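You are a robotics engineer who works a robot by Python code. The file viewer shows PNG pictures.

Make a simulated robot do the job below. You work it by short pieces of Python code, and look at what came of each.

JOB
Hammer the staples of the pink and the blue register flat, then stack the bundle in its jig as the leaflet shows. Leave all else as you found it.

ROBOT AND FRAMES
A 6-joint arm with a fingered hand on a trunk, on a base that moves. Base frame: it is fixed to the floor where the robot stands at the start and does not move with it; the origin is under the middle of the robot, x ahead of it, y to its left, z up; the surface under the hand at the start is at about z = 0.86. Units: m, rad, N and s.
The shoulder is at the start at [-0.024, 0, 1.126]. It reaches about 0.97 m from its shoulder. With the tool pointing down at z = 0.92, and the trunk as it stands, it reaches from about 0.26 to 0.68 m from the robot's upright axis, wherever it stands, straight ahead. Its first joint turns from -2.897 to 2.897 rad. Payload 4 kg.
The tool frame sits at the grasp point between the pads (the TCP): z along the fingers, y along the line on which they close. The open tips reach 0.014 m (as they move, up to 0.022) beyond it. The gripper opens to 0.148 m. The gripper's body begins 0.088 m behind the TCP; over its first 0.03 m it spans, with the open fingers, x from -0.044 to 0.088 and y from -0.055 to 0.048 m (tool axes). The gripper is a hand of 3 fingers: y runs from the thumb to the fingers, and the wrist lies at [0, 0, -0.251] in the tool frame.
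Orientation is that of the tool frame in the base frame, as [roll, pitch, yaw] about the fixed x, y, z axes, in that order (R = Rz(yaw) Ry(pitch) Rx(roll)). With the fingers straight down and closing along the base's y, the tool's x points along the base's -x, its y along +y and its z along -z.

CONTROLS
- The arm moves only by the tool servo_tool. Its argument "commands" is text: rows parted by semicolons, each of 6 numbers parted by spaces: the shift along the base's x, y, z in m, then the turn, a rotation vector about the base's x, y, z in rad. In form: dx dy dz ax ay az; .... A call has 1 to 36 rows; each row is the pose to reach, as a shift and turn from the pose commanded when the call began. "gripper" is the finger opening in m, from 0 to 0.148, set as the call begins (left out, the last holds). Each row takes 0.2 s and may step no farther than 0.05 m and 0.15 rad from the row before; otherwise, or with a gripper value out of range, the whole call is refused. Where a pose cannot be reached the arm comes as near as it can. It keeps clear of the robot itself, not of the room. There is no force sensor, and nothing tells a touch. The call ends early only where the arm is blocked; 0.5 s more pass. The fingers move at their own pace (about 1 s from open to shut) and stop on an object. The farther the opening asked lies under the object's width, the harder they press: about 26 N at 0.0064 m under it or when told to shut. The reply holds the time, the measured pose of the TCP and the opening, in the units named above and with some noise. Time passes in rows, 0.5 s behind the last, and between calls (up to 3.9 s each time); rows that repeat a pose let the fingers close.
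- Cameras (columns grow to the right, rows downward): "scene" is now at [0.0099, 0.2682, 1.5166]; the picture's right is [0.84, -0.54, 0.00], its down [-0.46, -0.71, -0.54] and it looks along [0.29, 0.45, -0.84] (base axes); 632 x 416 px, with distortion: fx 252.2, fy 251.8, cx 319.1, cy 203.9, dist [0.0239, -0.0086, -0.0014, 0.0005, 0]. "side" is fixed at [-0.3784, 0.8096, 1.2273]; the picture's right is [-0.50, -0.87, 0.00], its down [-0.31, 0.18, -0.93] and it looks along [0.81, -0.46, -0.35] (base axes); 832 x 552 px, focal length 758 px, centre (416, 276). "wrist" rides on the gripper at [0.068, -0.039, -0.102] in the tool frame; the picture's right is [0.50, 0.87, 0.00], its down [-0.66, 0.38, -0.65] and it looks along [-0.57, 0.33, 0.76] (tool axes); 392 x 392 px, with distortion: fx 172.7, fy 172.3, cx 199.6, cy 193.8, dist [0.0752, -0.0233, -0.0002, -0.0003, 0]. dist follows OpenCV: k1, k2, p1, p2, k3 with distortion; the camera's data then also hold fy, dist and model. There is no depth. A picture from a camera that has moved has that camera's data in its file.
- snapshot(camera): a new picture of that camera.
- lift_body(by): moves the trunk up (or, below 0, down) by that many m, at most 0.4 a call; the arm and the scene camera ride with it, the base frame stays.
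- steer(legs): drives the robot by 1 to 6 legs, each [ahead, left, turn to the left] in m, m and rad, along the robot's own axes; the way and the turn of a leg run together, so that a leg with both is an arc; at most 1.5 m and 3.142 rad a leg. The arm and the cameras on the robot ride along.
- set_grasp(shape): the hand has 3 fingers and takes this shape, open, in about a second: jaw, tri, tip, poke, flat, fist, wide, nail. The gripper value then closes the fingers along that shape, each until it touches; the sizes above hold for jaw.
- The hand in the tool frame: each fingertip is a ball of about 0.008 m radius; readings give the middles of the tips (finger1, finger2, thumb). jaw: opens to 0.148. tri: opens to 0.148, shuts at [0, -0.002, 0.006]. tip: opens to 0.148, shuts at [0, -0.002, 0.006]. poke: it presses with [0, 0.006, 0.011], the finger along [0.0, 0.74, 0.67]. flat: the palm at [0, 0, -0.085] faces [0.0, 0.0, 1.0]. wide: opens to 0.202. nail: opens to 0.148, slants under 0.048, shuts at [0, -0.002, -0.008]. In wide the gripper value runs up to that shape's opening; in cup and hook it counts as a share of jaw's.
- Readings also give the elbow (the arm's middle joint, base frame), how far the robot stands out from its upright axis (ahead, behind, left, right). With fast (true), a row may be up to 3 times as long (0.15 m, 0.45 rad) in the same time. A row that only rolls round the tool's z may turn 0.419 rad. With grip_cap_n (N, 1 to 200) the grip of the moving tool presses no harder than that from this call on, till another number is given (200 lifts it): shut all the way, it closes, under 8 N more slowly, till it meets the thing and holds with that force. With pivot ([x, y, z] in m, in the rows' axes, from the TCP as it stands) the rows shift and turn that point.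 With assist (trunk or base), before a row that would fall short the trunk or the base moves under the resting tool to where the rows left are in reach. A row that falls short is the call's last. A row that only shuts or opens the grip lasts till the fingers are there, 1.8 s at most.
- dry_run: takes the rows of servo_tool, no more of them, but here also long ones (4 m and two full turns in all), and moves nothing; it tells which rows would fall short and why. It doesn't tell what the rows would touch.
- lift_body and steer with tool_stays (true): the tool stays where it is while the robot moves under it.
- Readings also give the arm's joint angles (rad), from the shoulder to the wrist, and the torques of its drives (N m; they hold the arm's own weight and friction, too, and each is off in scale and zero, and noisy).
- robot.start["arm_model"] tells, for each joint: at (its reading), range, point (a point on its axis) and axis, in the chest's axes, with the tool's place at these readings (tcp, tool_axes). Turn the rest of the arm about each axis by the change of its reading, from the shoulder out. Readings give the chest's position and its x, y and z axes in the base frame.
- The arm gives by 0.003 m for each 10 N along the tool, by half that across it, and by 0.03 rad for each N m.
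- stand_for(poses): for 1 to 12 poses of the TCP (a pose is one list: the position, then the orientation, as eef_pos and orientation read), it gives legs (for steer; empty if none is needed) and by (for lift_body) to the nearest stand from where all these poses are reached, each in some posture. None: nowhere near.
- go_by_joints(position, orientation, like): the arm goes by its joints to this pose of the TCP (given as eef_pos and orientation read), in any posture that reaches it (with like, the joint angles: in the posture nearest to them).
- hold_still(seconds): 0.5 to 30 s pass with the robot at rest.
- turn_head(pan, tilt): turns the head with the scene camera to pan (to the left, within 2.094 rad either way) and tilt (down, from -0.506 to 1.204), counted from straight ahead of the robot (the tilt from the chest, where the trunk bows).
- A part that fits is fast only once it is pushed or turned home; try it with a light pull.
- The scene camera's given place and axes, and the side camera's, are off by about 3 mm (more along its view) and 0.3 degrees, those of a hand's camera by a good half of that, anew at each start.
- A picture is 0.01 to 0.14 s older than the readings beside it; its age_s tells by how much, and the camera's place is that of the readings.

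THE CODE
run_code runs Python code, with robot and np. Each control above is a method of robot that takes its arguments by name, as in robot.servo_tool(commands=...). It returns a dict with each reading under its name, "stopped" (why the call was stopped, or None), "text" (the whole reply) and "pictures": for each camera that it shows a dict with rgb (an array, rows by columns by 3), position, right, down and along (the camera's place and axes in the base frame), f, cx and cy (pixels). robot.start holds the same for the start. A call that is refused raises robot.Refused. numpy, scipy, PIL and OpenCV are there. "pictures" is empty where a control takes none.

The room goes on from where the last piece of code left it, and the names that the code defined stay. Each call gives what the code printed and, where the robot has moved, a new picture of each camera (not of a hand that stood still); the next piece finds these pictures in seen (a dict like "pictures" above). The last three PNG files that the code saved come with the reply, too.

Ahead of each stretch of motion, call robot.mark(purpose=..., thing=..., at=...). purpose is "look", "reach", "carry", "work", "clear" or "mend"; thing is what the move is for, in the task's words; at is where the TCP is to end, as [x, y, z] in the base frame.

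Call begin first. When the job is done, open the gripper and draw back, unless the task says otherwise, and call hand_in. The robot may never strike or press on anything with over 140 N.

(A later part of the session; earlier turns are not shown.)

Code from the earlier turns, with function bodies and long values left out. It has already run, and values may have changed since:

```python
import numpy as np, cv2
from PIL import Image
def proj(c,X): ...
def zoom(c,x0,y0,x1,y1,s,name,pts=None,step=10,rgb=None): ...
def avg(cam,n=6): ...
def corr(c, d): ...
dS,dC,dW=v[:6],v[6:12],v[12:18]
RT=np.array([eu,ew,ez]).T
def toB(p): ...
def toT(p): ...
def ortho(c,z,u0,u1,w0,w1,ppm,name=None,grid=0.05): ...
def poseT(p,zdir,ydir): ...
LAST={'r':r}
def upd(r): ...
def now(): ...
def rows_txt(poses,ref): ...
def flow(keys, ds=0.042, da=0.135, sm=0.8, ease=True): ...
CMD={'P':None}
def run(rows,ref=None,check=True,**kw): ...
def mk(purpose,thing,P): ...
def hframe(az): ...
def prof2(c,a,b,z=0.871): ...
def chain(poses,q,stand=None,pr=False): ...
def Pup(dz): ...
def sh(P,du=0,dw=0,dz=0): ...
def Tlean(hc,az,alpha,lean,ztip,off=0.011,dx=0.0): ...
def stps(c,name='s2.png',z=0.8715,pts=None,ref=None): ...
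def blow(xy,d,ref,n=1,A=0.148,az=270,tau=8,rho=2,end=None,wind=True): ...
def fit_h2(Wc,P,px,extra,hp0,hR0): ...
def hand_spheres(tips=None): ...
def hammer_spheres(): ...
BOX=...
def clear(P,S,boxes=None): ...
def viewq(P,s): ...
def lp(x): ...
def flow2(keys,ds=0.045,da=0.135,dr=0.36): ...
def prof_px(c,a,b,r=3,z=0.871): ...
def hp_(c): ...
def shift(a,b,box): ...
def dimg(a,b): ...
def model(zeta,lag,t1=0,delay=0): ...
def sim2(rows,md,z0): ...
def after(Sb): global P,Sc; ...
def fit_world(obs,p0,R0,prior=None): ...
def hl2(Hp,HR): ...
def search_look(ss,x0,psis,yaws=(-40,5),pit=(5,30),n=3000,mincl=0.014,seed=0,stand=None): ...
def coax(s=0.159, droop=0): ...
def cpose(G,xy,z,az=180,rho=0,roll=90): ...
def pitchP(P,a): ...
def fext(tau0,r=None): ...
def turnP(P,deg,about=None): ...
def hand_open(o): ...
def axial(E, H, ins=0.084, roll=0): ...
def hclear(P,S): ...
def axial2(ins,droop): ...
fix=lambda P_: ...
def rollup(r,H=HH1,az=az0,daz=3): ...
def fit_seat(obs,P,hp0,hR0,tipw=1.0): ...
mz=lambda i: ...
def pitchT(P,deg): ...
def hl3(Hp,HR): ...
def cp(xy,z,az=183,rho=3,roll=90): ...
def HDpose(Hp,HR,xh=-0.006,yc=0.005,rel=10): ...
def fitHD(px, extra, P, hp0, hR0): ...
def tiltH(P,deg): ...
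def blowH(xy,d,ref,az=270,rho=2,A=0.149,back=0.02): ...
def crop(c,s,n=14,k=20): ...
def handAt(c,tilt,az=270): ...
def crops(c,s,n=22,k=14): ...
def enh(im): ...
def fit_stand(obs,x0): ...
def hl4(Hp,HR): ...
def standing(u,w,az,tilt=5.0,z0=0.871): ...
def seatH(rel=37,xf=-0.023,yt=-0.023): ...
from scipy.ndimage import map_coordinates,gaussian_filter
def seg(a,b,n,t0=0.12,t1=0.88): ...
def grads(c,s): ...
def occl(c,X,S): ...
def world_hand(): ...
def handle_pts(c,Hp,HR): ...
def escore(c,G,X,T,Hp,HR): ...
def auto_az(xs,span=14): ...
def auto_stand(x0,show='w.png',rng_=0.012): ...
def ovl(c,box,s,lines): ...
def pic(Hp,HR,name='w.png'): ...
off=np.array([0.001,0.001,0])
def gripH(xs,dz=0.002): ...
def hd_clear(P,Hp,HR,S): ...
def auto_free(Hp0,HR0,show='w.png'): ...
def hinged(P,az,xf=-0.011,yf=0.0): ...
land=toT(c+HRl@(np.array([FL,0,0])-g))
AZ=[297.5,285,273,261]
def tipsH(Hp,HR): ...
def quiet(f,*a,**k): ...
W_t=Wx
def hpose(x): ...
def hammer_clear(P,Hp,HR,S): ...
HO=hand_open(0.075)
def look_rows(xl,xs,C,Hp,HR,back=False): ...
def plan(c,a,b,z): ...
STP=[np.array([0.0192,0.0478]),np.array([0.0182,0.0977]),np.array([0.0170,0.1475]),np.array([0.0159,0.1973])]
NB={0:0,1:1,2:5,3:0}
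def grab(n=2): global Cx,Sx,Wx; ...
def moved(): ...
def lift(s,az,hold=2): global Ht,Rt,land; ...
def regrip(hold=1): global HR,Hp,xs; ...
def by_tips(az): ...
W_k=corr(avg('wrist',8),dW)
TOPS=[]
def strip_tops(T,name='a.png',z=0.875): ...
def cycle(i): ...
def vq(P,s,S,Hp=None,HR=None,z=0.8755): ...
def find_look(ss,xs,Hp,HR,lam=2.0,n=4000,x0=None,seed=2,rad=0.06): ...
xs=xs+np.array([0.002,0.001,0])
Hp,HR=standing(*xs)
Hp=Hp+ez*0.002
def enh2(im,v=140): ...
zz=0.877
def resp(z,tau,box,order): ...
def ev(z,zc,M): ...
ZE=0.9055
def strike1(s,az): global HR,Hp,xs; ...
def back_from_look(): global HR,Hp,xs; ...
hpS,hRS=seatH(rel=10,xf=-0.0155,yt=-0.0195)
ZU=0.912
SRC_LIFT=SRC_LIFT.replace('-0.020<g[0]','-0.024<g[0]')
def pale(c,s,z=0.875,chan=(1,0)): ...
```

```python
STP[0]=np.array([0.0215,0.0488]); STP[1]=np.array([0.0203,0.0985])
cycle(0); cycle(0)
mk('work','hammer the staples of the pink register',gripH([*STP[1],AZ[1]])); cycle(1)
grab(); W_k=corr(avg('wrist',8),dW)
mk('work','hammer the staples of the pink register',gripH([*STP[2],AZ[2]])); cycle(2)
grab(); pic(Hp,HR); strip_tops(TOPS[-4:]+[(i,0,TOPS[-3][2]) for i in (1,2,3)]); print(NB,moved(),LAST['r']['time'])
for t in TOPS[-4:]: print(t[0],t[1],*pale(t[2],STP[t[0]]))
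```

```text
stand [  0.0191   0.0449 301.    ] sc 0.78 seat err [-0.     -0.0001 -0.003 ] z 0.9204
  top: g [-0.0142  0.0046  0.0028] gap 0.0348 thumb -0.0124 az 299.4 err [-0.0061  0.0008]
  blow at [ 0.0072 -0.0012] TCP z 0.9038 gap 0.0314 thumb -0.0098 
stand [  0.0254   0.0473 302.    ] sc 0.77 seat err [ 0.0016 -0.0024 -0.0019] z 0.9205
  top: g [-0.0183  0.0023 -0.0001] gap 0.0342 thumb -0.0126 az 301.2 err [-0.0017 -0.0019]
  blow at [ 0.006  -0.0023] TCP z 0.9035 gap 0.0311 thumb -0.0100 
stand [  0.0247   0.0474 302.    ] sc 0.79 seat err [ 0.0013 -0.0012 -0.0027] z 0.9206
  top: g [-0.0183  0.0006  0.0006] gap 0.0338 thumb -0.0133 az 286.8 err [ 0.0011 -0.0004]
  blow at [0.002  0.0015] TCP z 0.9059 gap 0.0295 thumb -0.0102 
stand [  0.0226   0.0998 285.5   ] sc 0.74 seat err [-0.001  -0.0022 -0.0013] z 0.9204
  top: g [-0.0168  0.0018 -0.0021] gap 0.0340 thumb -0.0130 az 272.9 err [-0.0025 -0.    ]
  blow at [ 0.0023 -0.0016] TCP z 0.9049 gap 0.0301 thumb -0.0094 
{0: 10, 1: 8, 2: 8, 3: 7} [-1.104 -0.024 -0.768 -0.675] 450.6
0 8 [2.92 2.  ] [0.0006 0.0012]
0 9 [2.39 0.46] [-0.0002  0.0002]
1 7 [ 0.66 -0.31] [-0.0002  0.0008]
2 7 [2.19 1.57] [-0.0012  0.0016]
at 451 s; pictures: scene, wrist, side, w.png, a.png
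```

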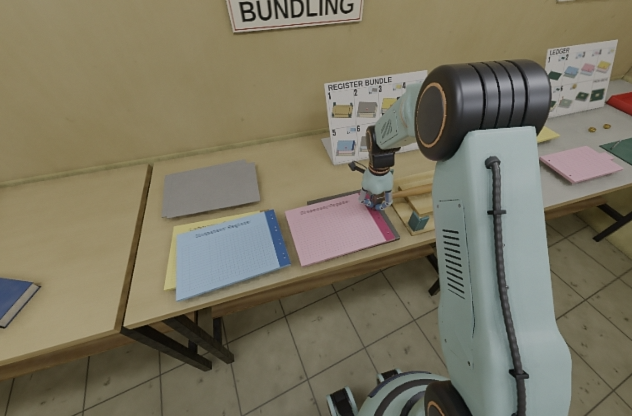

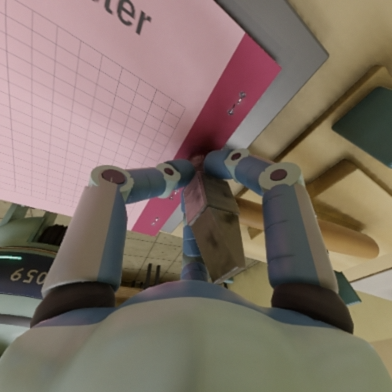

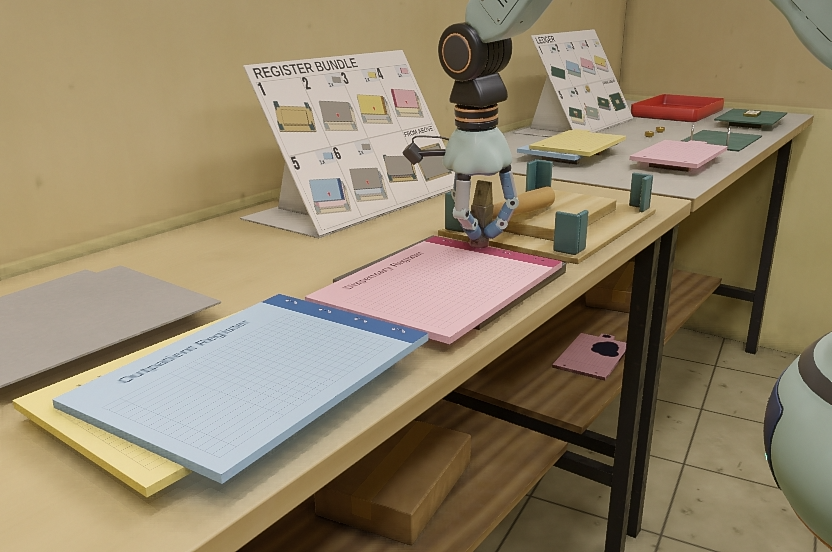

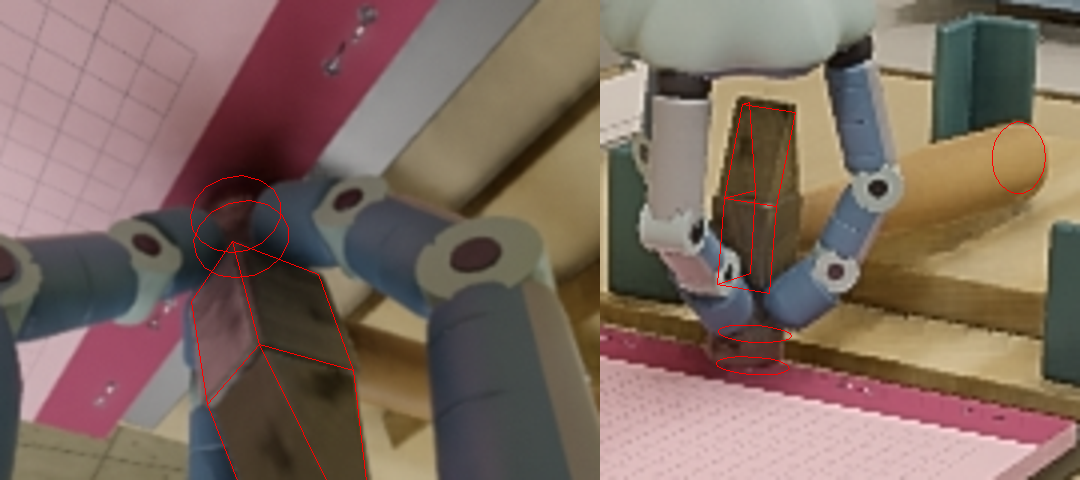

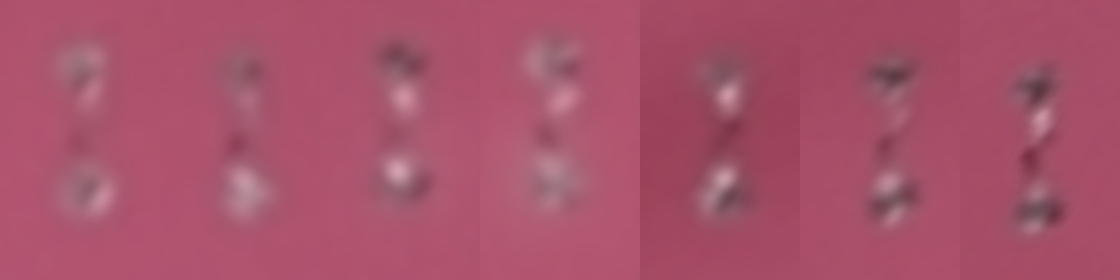

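```python
hpS0,hRS0=hpS,hRS
hpS,hRS=seatH(rel=10,xf=-0.011,yt=-0.0195)
regrip()
C=CMD['P']; du=0.077-0.004-xs[0]; dw=0.150-xs[1]
Pk=sh(turnP(C,272-xs[2],about=xs[:2]),du,dw,-0.0225)
rows=[C,C,C]+flow([C,sh(C,0.004,0,0.012),sh(Pk,-0.004,0,0.034),sh(Pk,0,0,0.012),Pk],ds=0.022,sm=0.4)
mk('carry','hammer',Pk)
r=run(rows,C,gripper=0.016,grip_cap_n=14)
grab(); xp=np.array([0.077,0.150,272.]); Hk,Rk=auto_free(*standing(*xp,tilt=0,z0=0.8505))
for sd in (1,2): print(find_look(STP,np.array([0.04,0.15,272]),Hk,Rk,seed=sd,x0=[0.03,0.13,0.965,290,55,-58],lam=1.5))
```

```text
stand [  0.0204   0.1482 273.75  ] sc 0.77 seat err [ 0.0027  0.0004 -0.0002] z 0.9194
t 455.1 stopped None | TCP [0.0776 0.1459 0.9103] z [ 0.088  0.002 -0.996] y [0.996 0.023 0.088] | grip 0.0225 [[0.0179, 0.0094, 0.0061], [-0.0155, 0.008, 0.0046], [0.0002, -0.0156, 0.0045]]
  base [-0.122 -0.365] 0.003 q [0.332, 0.637, 0.0, 1.559, -0.056, 0.791, 1.264] tau [1.14, -21.3, -0.25, -7.25, -0.18, -0.17, 0.01] chest z 1.1284
free [-3.6  2.1  0.9  0.4 -0.3  1.1] score 0.67 tips [array([-0.005 ,  0.0085, -0.0146]), array([-0.0062,  0.0067,  0.0188]), array([-0.0045, -0.0167,  0.0029])] face [0.0795 0.1489 0.8541] end [0.322 0.157 0.901]
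(np.float64(4.69), [array([ 8. , 35.7, 19.4, 32.3, 37.8]), array([  8.2,  34.8,  19.6, 141.2,  39.3]), array([  8.3,  34.2,  19.9, 246.8,  38.3]), array([  7.9,  33.6,  19.8, 353.2,  37.3])], 1.5, array([  0.04005252,   0.13071942,   0.95286363, 301.79805227,
        54.68169023, -54.10304275]), array([-0.14,  0.77,  0.  ,  1.76, -1.32,  1.33,  1.62]))
(np.float64(4.7), [array([ 7.9, 34.8, 18.9, 33.7, 38.1]), array([  8.2,  34.5,  19.1, 140.7,  40.6]), array([  8.3,  34.7,  19.4, 246.4,  40.7]), array([  8.1,  34.8,  19.3, 355.4,  40.5])], 1.49, array([  0.04068417,   0.13176115,   0.95190039, 300.90568248,
        54.03812358, -54.95786938]), array([-0.14,  0.79,  0.  ,  1.72, -1.3 ,  1.35,  1.59]))
at 455 s; pictures: scene, wrist, side, w.png
```

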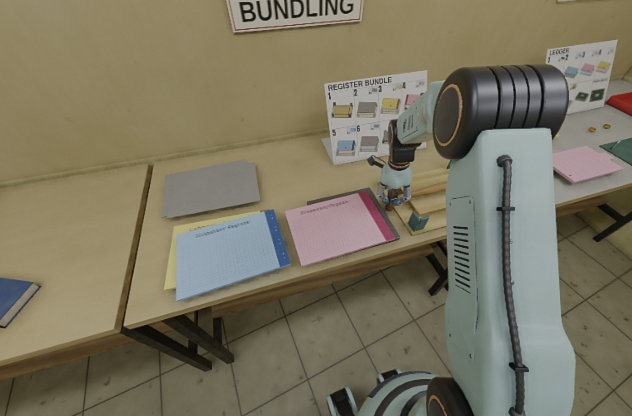

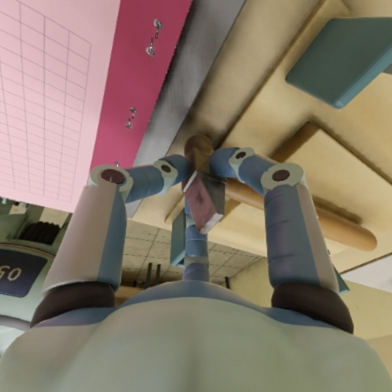

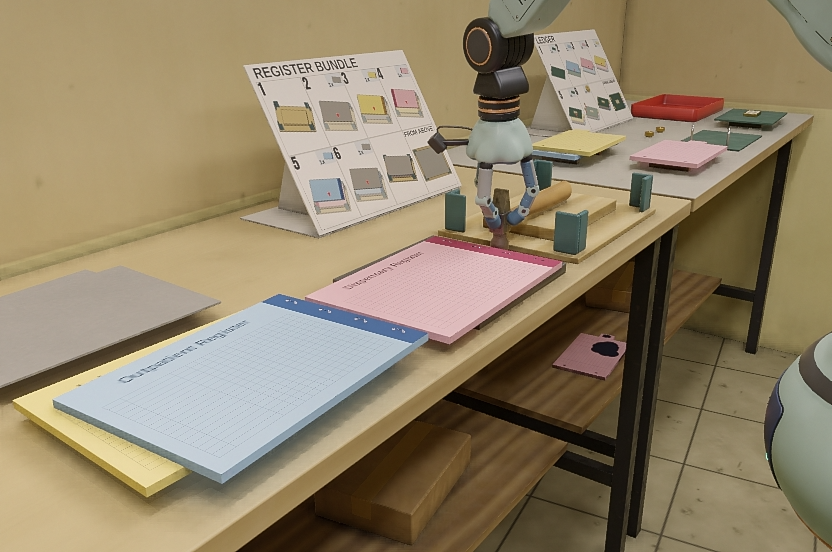

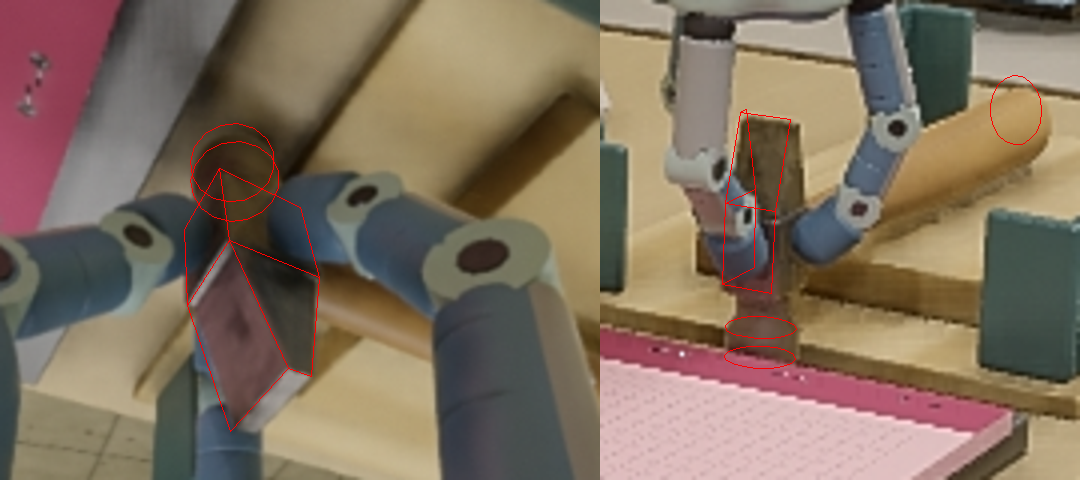

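```python
xp=np.array([0.080,0.1475,272.]); Hk,Rk=standing(*xp,tilt=0,z0=0.851)
C=CMD['P']; xl=np.array([0.0405,0.131,0.955,301.3,54.3,-54.5]); PL=hpose(xl)
C1=sh(C,dz=-0.002)
keys=[hpose([0.082,0.147,0.94,274,8,-4]),hpose([0.068,0.142,0.966,286,30,-28])]
rows=[C1,C1]+flow([C1]+keys+[PL],ds=0.03,da=0.145,sm=0.5)
cl=[round(float(hammer_clear(p,Hk,Rk,HO)),4) for p in rows]; print(len(rows),cl,[clear(p,HO)[0][:2] for p in rows])
if min(cl)>0.007:
    mk('look','staples of the pink register',PL)
    r=run(rows,C,gripper=0.075)
    grab(); W_m=corr(avg('wrist',12),dW); zoom(W_m,0,0,392,130,4,'w.png',step=20); print(proj(W_m,toB(np.array([[s[0],s[1],0.877] for s in STP]))))
```

```text
14 [0.0156, 0.0156, 0.0179, 0.017, 0.0163, 0.0153, 0.0143, 0.0131, 0.0106, 0.0099, 0.0119, 0.0157, 0.0206, 0.0231] [(0.0168, 'pNLa'), (0.0168, 'pNLa'), (0.0234, 'pNLa'), (0.0352, 'pNLa'), (0.0409, 'pFLa'), (0.0457, 'pFLa'), (0.0508, 'pFLa'), (0.0557, 'pFLa'), (0.0561, 'pink'), (0.0534, 'pink'), (0.0513, 'pink'), (0.0403, 'pink'), (0.0261, 'pink'), (0.02, 'pink')]
t 458.4 stopped None | TCP [0.036  0.1242 0.9509] z [ 0.94   0.015 -0.339] y [0.157 0.867 0.473] | grip 0.0747 [[0.0392, 0.0233, 0.0058], [-0.0399, 0.0235, 0.0056], [-0.0001, -0.0451, 0.006]]
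  base [-0.122 -0.365] 0.003 q [-0.141, 0.778, 0.0, 1.742, -1.306, 1.339, 1.604] tau [-0.32, -19.49, -0.24, -4.83, -0.47, 0.9, -0.02] chest z 1.1284
[[ 37.07630179  41.631839  ]
 [143.65491729  42.88151383]
 [248.50366425  41.42356601]
 [355.99954858  39.80325576]]
at 458 s; pictures: scene, wrist, side, w.png
```

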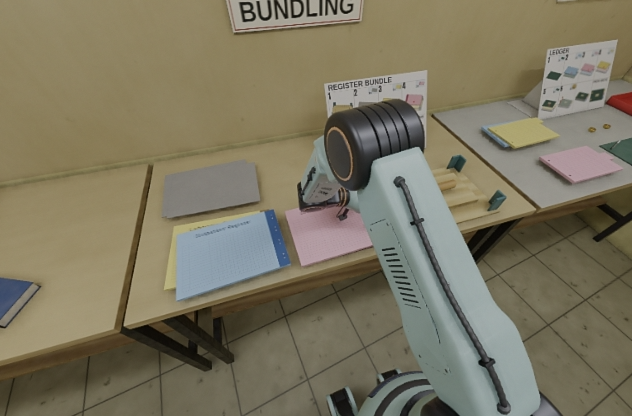

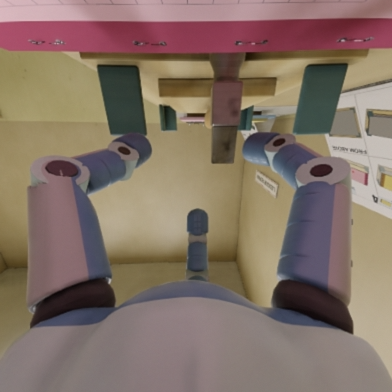

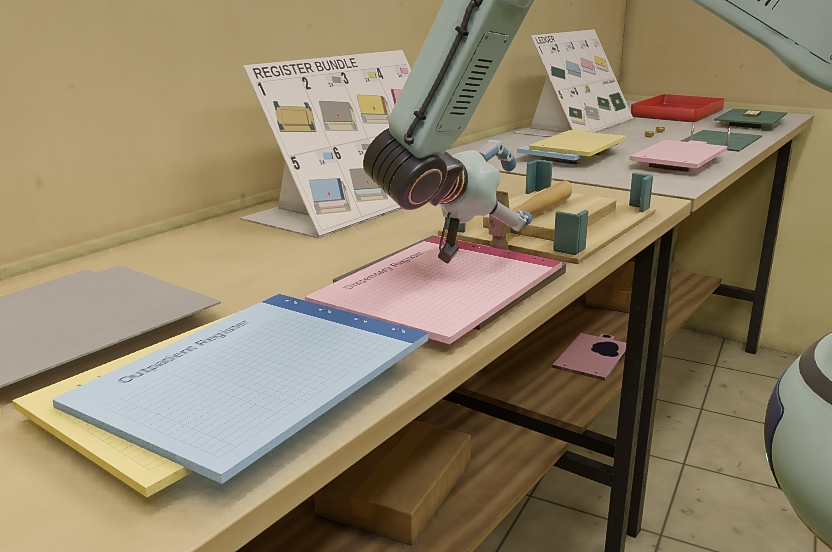

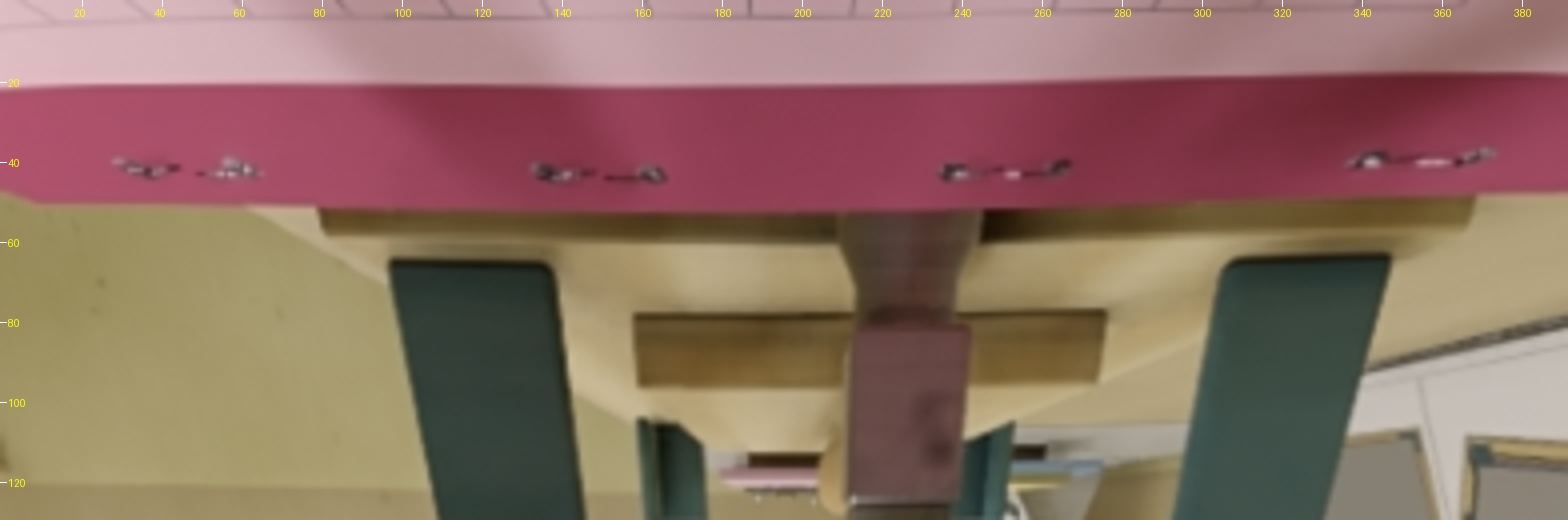

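```python
PX=[((32,41),(60,42)),((135.5,42.5),(162.5,43.3)),((237.7,42.8),(264,41.5)),((341.5,40.2),(368.7,38.7))]
A_=[enh2(prof2(W_m,a,b,zz)) for a,b in PX]
Image.fromarray(np.concatenate([a[60:200] for a in A_],0)).resize((1200,1120)).save('p.png')
Image.fromarray(np.concatenate([np.array(Image.fromarray(W_m['rgb'][34:50,x:x+48]).resize((1056,352),Image.BICUBIC)) for x in (22,125,227,331)],0)).save('a.png')
```

```text
[0.0212 0.0531 0.877 ] 0.0123
[0.0202 0.1011 0.877 ] 0.0126
[0.0193 0.1491 0.877 ] 0.0122
[0.0186 0.1972 0.877 ] 0.0116
at 458 s; pictures: p.png, a.png
```

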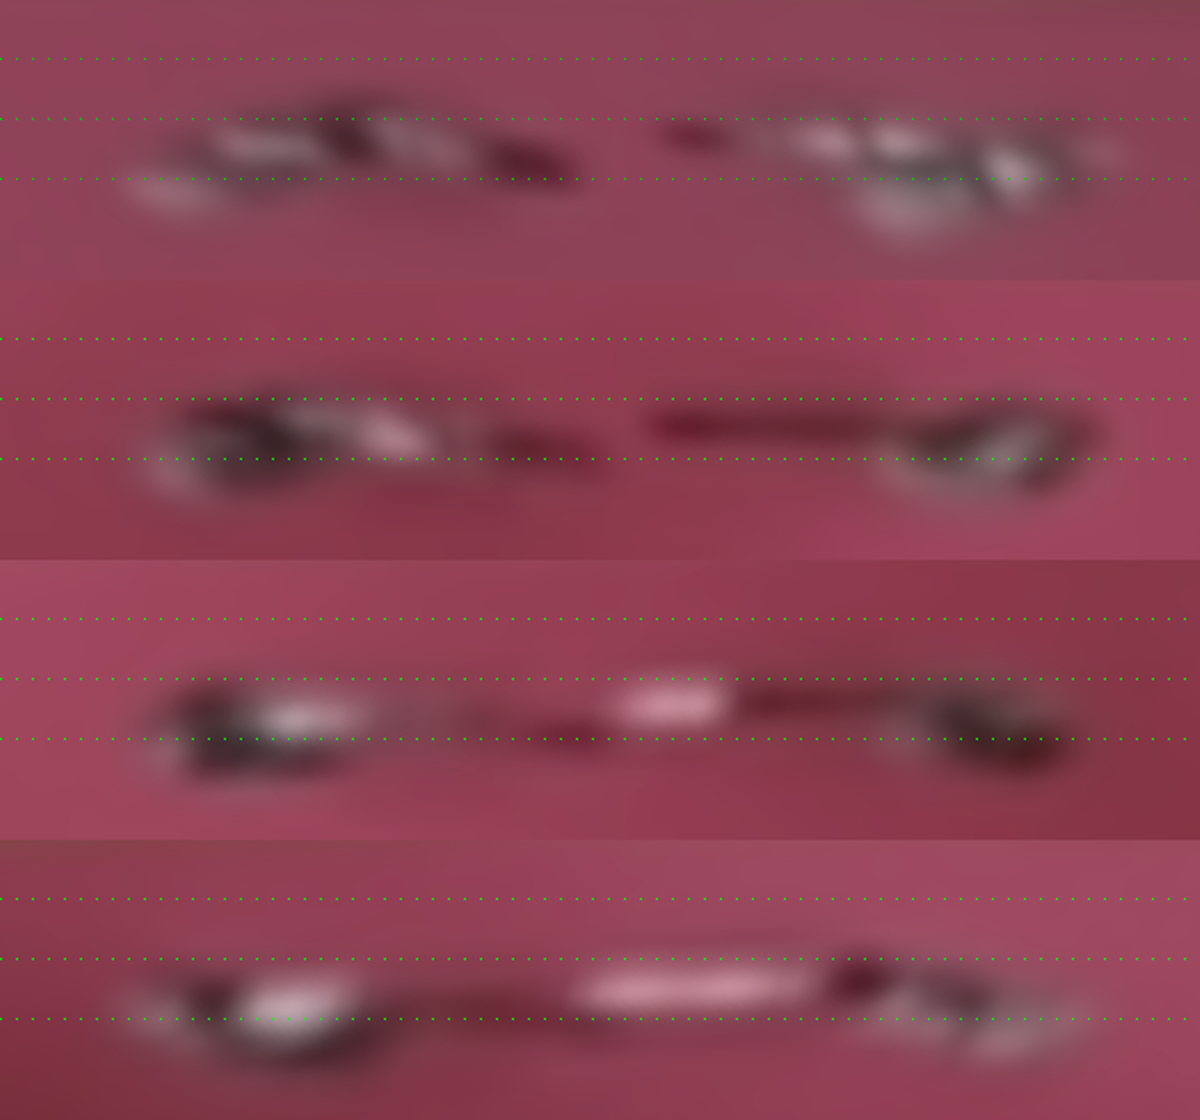

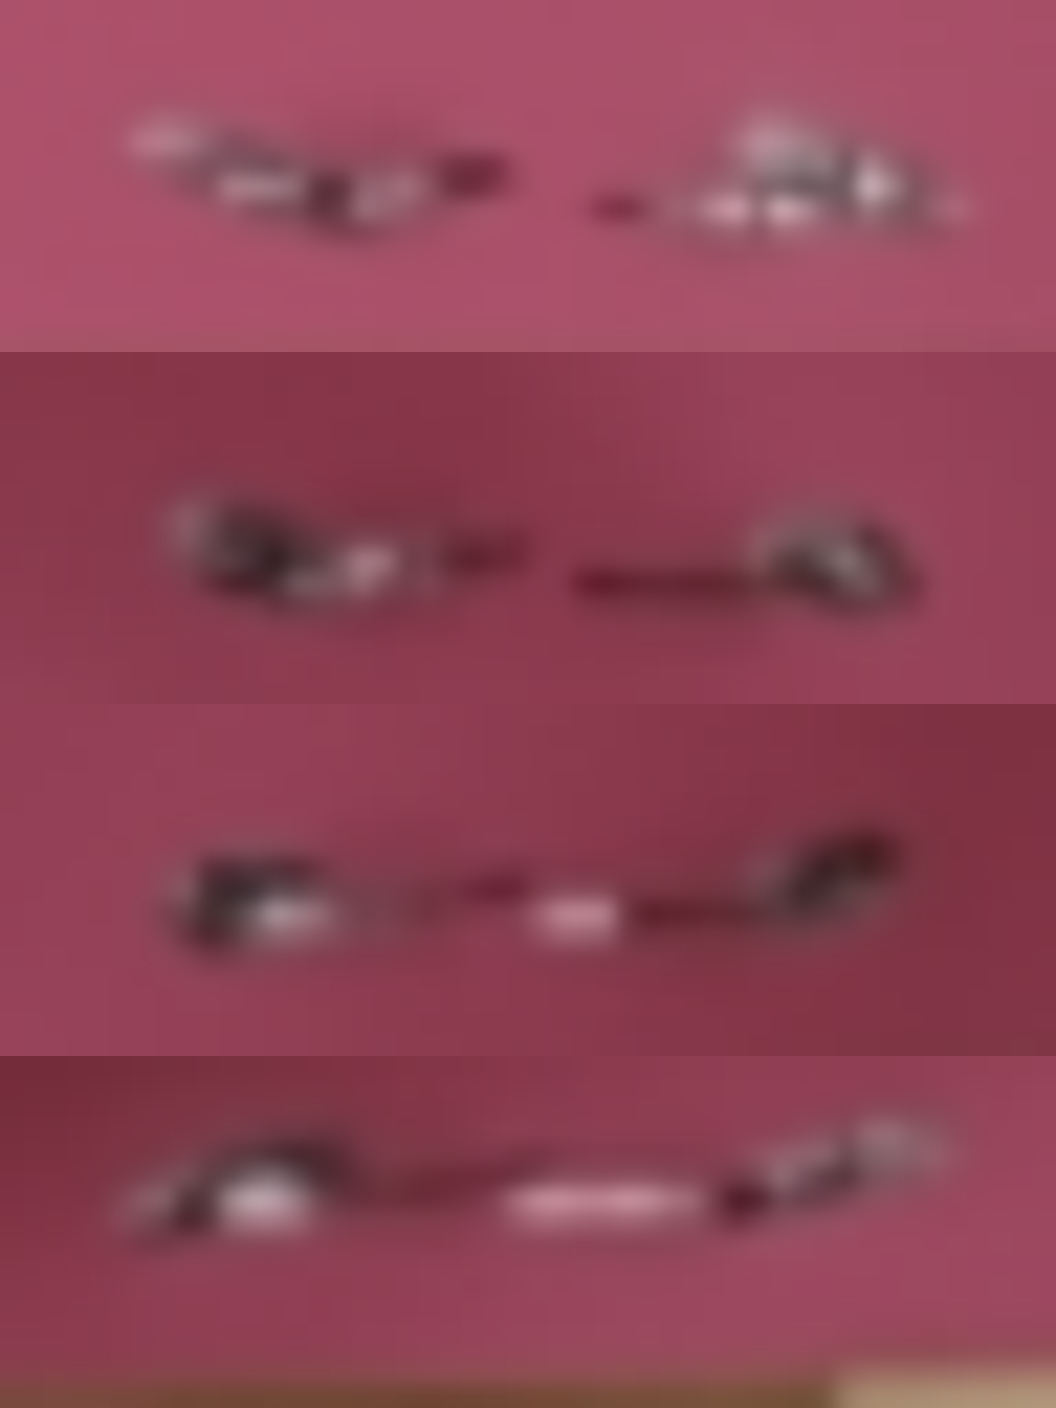

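```python
C=CMD['P']
def gripAt(xs,tilt,z0,dz=0.002):
    Hp,HR=standing(*xs,tilt=tilt,z0=z0); R=HR@hRS.T; return sh((Hp-R@hpS,R),off[0],off[1],dz)
hpS,hRS=seatH(rel=5,xf=-0.0135,yt=-0.0195)
G=gripAt(xp,0,0.850); print(toT(G[0]))
rows=flow([C,keys[1],keys[0],G],ds=0.03,da=0.145,sm=0.5); print(len(rows),min(hammer_clear(p,Hk,Rk,HO) for p in rows),min(clear(p,HO)[0] for p in rows))
mk('reach','hammer',G); quiet(run,rows,C)
grab(); Hf,Rf=auto_free(Hk,Rk); P=now(); print((P[1].T@(Hf-P[0])-hpS).round(4))
```

```text
[0.08053388 0.14848372 0.91532921]
12 0.009915753780062807 (0.0176, 'pNLa', 7)
free [ 4.5  0.3 -2.5  2.3  0.6 -3.1] score 0.66 tips [array([-0.0141,  0.0231, -0.0363]), array([-0.0155,  0.0245,  0.0428]), array([-0.0074, -0.0443,  0.0042])] face [0.0792 0.1505 0.8465] end [0.323 0.155 0.887]
[ 0.0035 -0.0007  0.0006]
at 461 s; pictures: scene, wrist, side, w.png
```

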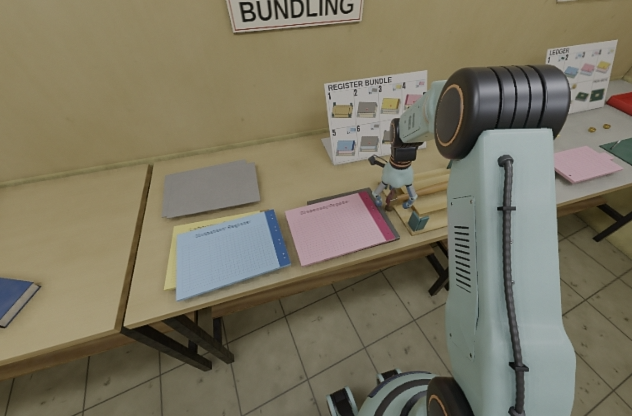

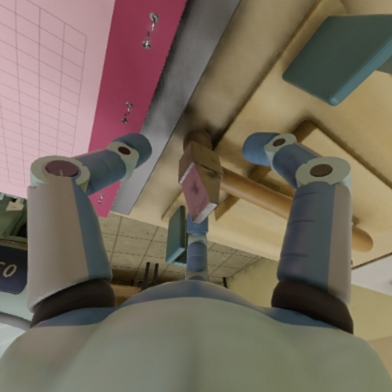

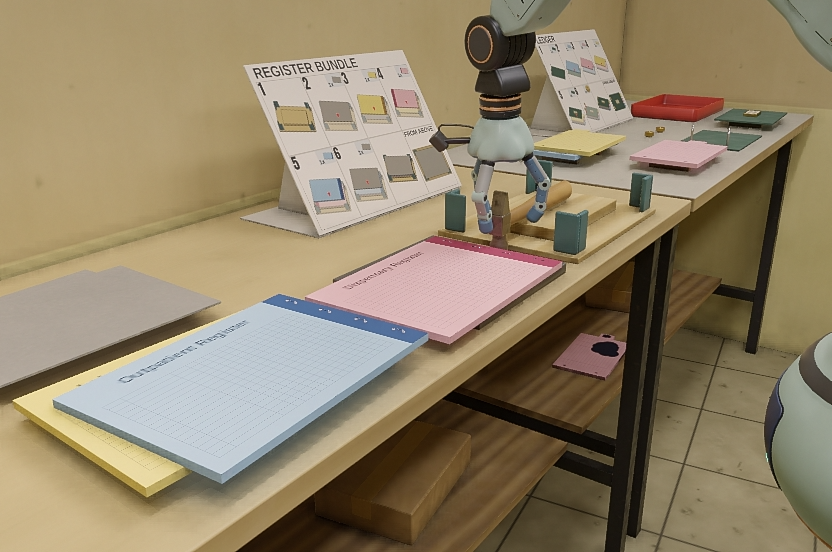

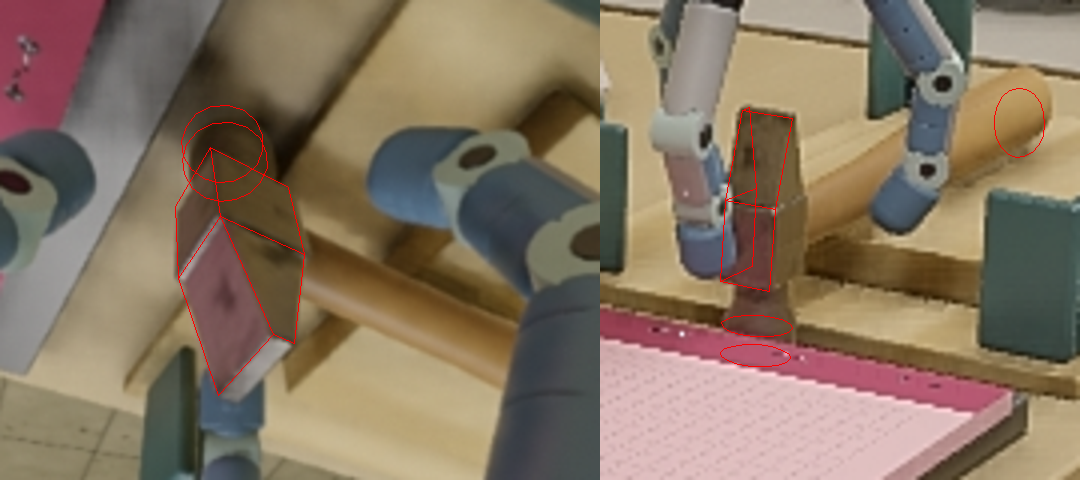

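```python
hpS,hRS=seatH(rel=10,xf=-0.0155,yt=-0.0195)
SRC_LIFT=SRC_LIFT.replace('sh(C,0,0,0.012)','sh(C,0,0,0.012+max(0,0.938-C[0][2]))'); exec(compile(SRC_LIFT,'lift2','exec'))
xs=np.array([0.079,0.150,272.]); STP[0]=np.array([0.022,0.050])
def strike1(s,az):
    global xs,Hp,HR
    C=CMD['P']; e=s-land[:2]
    b=sh(C,e[0],e[1],-np.sqrt(0.1495**2-e@e))
    rows=[b,sh(b,dz=ZU-b[0][2]),sh(b,dz=ZE-b[0][2])]
    t0=robot.snapshot(camera='scene').get('time')
    r=upd(robot.servo_tool(commands=rows_txt(rows,C),fast=True)); CMD['P']=now() if r['stopped'] else rows[-1]
    xs=by_tips(az); Hp,HR=standing(*xs); t=np.array(LAST['r']['fingertips'])
    print('  blow at',(xs[:2]-s).round(4),'TCP z %.4f'%now()[0][2],'gap %.4f thumb %.4f'%(t[0,0]-t[1,0],t[2,1]),r['stopped'] or '',t0,r['time'])
    if not(0.028<t[0,0]-t[1,0]<0.038 and t[2,1]<-0.006 and t[0,1]<0.0095) or r['stopped']: grab(); pic(Hp,HR); raise RuntimeError('stand check')
mk('work','hammer the staples of the pink register',gripH([*STP[0],AZ[0]]))
lift(STP[0],AZ[0],3); TOPS.append((0,NB[0],Wx,Sx)); NB[0]+=1; strike1(STP[0],AZ[0])
cycle(0); cycle(0)
grab(); pic(Hp,HR); strip_tops(TOPS[-3:]); print(NB,moved(),LAST['r']['time'])
for t in TOPS[-3:]: print(t[0],t[1],*pale(t[2],STP[t[0]]))
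```

```text
top: g [-0.0168 -0.0009  0.0003] gap 0.0345 thumb -0.0113 az 296.5 err [-0.0013  0.0006]
  blow at [ 0.0052 -0.0046] TCP z 0.9028 gap 0.0311 thumb -0.0088  None 465.6
stand [  0.0239   0.0458 299.5   ] sc 0.78 seat err [ 0.0025 -0.0022 -0.0048] z 0.9195
  top: g [-0.0154  0.0034  0.0012] gap 0.0343 thumb -0.0137 az 298.7 err [-0.0029  0.0002]
  blow at [ 0.0034 -0.0036] TCP z 0.9045 gap 0.0321 thumb -0.0109  None 470.7
stand [  0.0226   0.0475 301.5   ] sc 0.80 seat err [ 0.0022 -0.0025 -0.0031] z 0.9199
  top: g [-0.0162  0.003   0.0022] gap 0.0338 thumb -0.0132 az 299.3 err [-0.0034  0.0003]
  blow at [ 0.0044 -0.0025] TCP z 0.9048 gap 0.0304 thumb -0.0105  None 476.0
{0: 13, 1: 8, 2: 8, 3: 7} [-1.797  0.167 -1.579 -0.489] 476.0
0 10 [0.59 1.29] [-0.      0.0002]
0 11 [0.33 0.84] [-0.0008  0.0008]
0 12 [ 0.81 -0.46] [0.0004 0.    ]
at 476 s; pictures: scene, wrist, side, w.png, a.png
```

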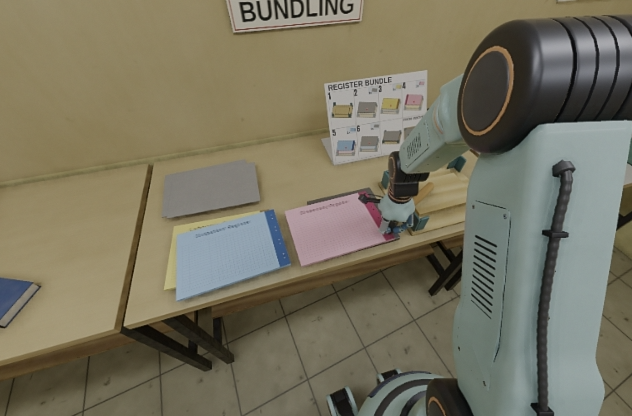

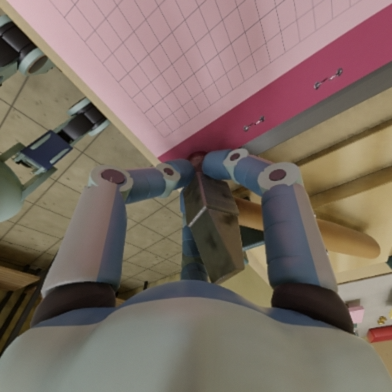

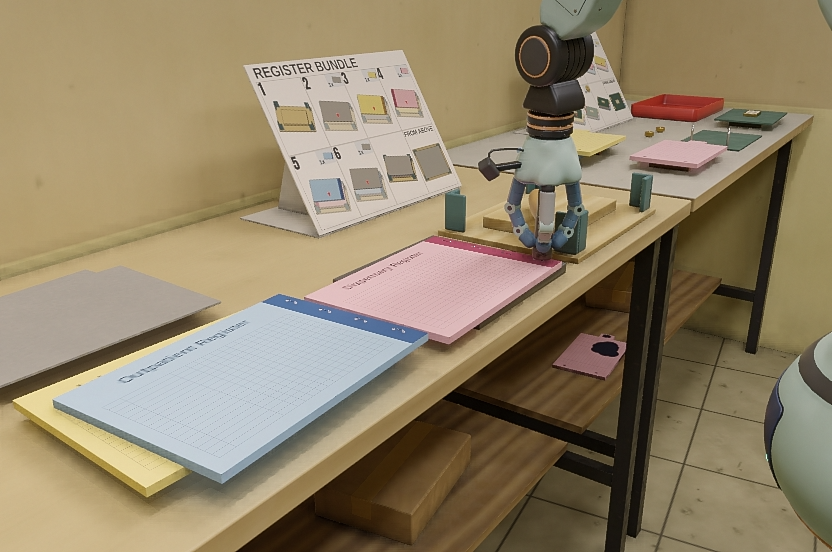

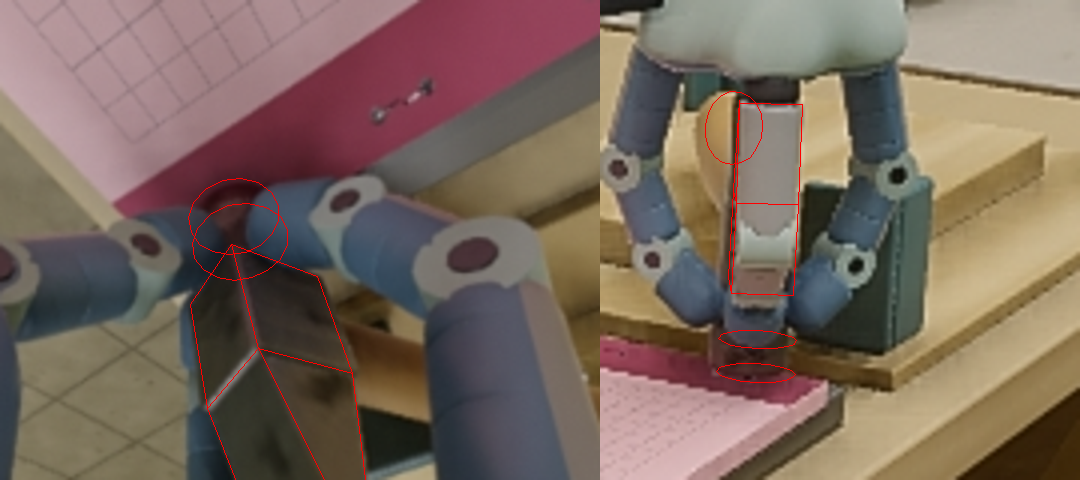

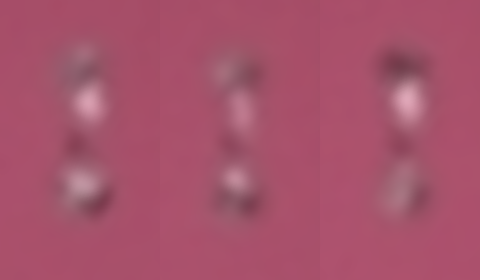

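```python
hpS,hRS=seatH(rel=10,xf=-0.012,yt=-0.0195)
regrip()
C=CMD['P']; du=0.077-0.005-xs[0]; dw=0.152-xs[1]
Pk=sh(turnP(C,272-xs[2],about=xs[:2]),du,dw,-0.0265)
rows=[C,C,C]+flow([C,sh(C,0.002,0.008,0.014),sh(Pk,-0.008,-0.01,0.04),sh(Pk,0,0,0.014),Pk],ds=0.03,da=0.12,sm=0.4); print(len(rows))
mk('carry','hammer',Pk)
r=run(rows,C,gripper=0.016,grip_cap_n=14)
grab(); xp=np.array([0.078,0.152,272.]); Hk,Rk=auto_free(*standing(*xp,tilt=-0.5,z0=0.8465))
ortho(Cx,0.875,-0.33,0.12,-0.03,0.3,2400,'o.png')
```

```text
stand [  0.0236   0.0481 300.    ] sc 0.77 seat err [ 0.0009 -0.0028 -0.0033] z 0.9207
10
t 481.0 stopped None | TCP [0.0784 0.1489 0.9079] z [ 0.087 -0.    -0.996] y [0.996 0.02  0.086] | grip 0.0243 [[0.0165, 0.0086, 0.005], [-0.0181, 0.009, 0.0051], [0.0004, -0.0163, 0.0036]]
  base [-0.122 -0.365] 0.003 q [0.333, 0.649, 0.0, 1.546, -0.054, 0.794, 1.262] tau [2.2, -21.61, -0.35, -7.44, -0.27, -0.19, -0.03] chest z 1.1279
free [-2.9  0.1  3.6 -4.1  1.5 -3.4] score 0.65 tips [array([-0.0078,  0.0102, -0.0167]), array([-0.0087,  0.0091,  0.0178]), array([-0.0071, -0.0154, -0.0017])] face [0.0771 0.1496 0.8495] end [0.32  0.164 0.891]
at 481 s; pictures: scene, wrist, side, w.png, o.png
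```

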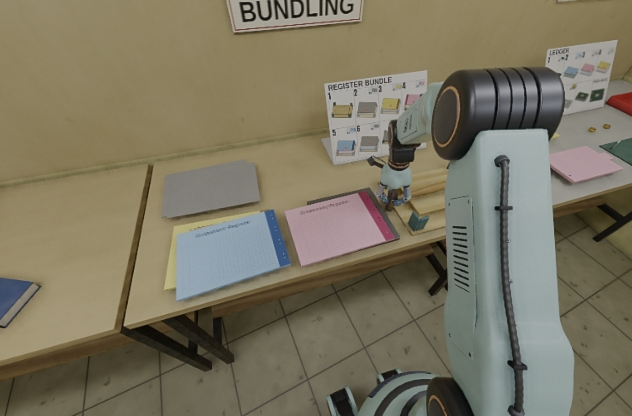

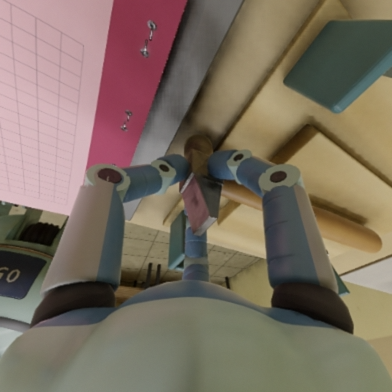

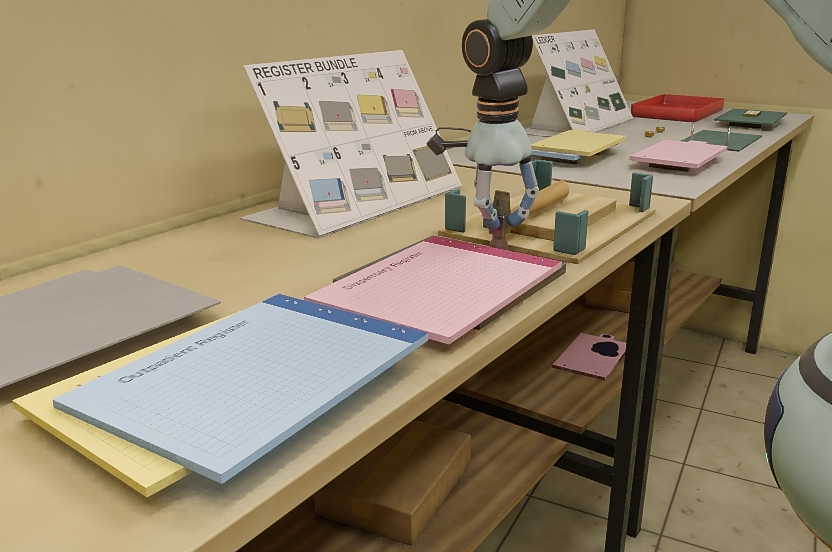

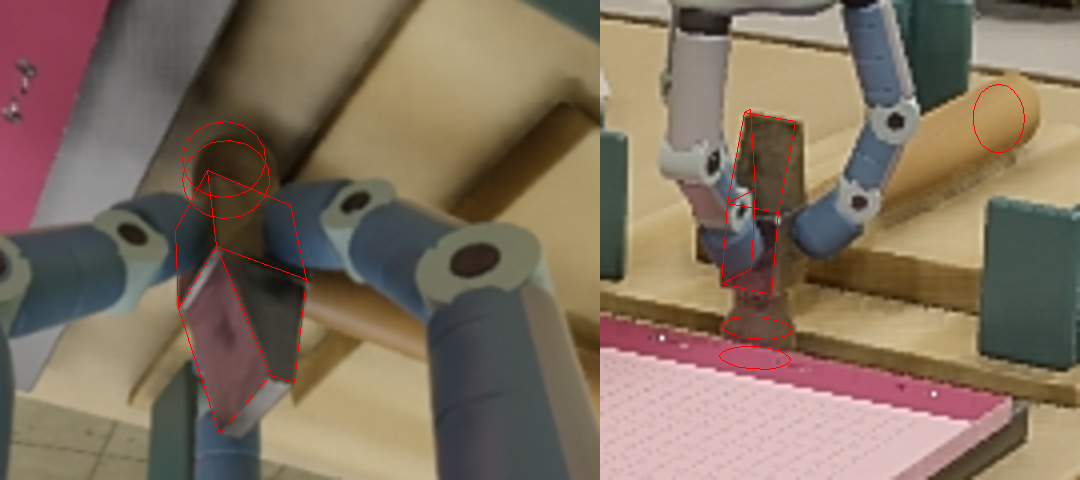

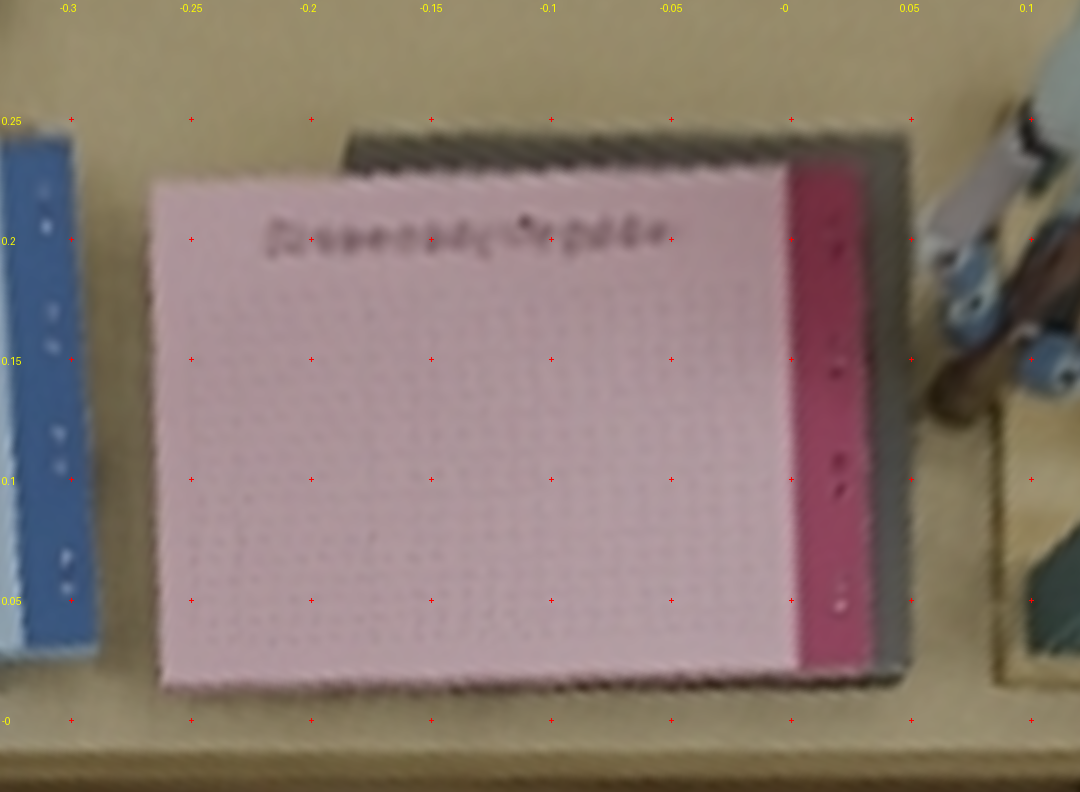

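```python
for k,b_ in list(BOX.items()):
    if k=='pink': BOX[k]=(-0.266,0.036,0.012,0.232,0.875)
    if k=='plate': BOX[k]=(-0.183,0.055,0.028,0.256,0.866)
    if k=='blue': BOX[k]=(-0.62,-0.29,0.01,0.26,0.888)
BOX['hh']=(0.06,0.095,0.135,0.168,0.944); BOX['hd']=(0.09,0.33,0.135,0.18,0.912)
C=CMD['P']; H7=hand_open(0.07)
def down(p,az): return poseT(p,[0,0,-1],RT.T@hframe(az)[:,1])
Pa=down([-0.112,0.165,0.8785],205); Pb=sh(turnP(Pa,-1.2,[-0.115,0.122]),0,-0.066,0)
rows=[C,C]+flow([C,sh(C,-0.002,0,0.045),down([0.03,0.155,0.975],255),down([-0.085,0.163,0.935],212),sh(Pa,dz=0.016)],ds=0.042,da=0.145,sm=0.6)
Q,e=chain(rows,np.array(LAST['r']['joint angles'])); print(len(rows),e,Q[-1].round(2),[round(float(hammer_clear(p,Hk,Rk,H7)),3) for p in rows],min(clear(p,H7,{k:v for k,v in BOX.items() if k not in('hh','hd')})[0] for p in rows))
mk('reach','pink register',Pa)
r=run(rows,C,gripper=0.07,grip_cap_n=200); tau0=r['joint torques']
mk('work','pink register, drawn to the table edge',Pb)
rows=[sh(Pa,dz=0.007),sh(Pa,dz=0.002),Pa]+flow([Pa,Pb],ds=0.018,sm=0)
r=run(rows,CMD['P']); print(fext(tau0))
grab(); ortho(Cx,0.875,-0.33,0.12,-0.1,0.3,2200,'o.png')
```

```text
12 2.664462242546808e-07 [0.02 0.63 0.   1.6  0.   0.77 2.68] [0.014, 0.014, 0.014, 0.015, 0.024, 0.026, 0.034, 0.045, 0.059, 0.073, 0.094, 0.104] (0.004, 'pink', 0)
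t 484.7 stopped None | TCP [-0.113   0.1637  0.8932] z [-0.006 -0.002 -1.   ] y [ 0.425 -0.905 -0.001] | grip 0.0693 [[0.0377, 0.0215, 0.0055], [-0.0368, 0.0211, 0.0068], [-0.0002, -0.042, 0.0061]]
  base [-0.122 -0.365] 0.003 q [0.028, 0.634, 0.0, 1.611, 0.014, 0.764, 2.67] tau [0.61, -20.01, -0.09, -6.3, -0.03, -0.2, -0.05] chest z 1.1279
t 486.7 stopped None | TCP [-0.1114  0.1026  0.8899] z [ 0.007  0.005 -1.   ] y [ 0.406 -0.914 -0.002] | grip 0.0677 [[0.0365, 0.0199, 0.0061], [-0.0356, 0.0206, 0.0063], [-0.0002, -0.042, 0.0061]]
  base [-0.122 -0.365] 0.003 q [0.026, 0.518, 0.0, 1.868, -0.005, 0.618, 2.705] tau [1.05, -0.64, -0.32, 5.16, 0.14, 1.57, 0.02] chest z 1.1278
[-0.7  6.1 36.5]
at 487 s; pictures: scene, wrist, side, o.png
```

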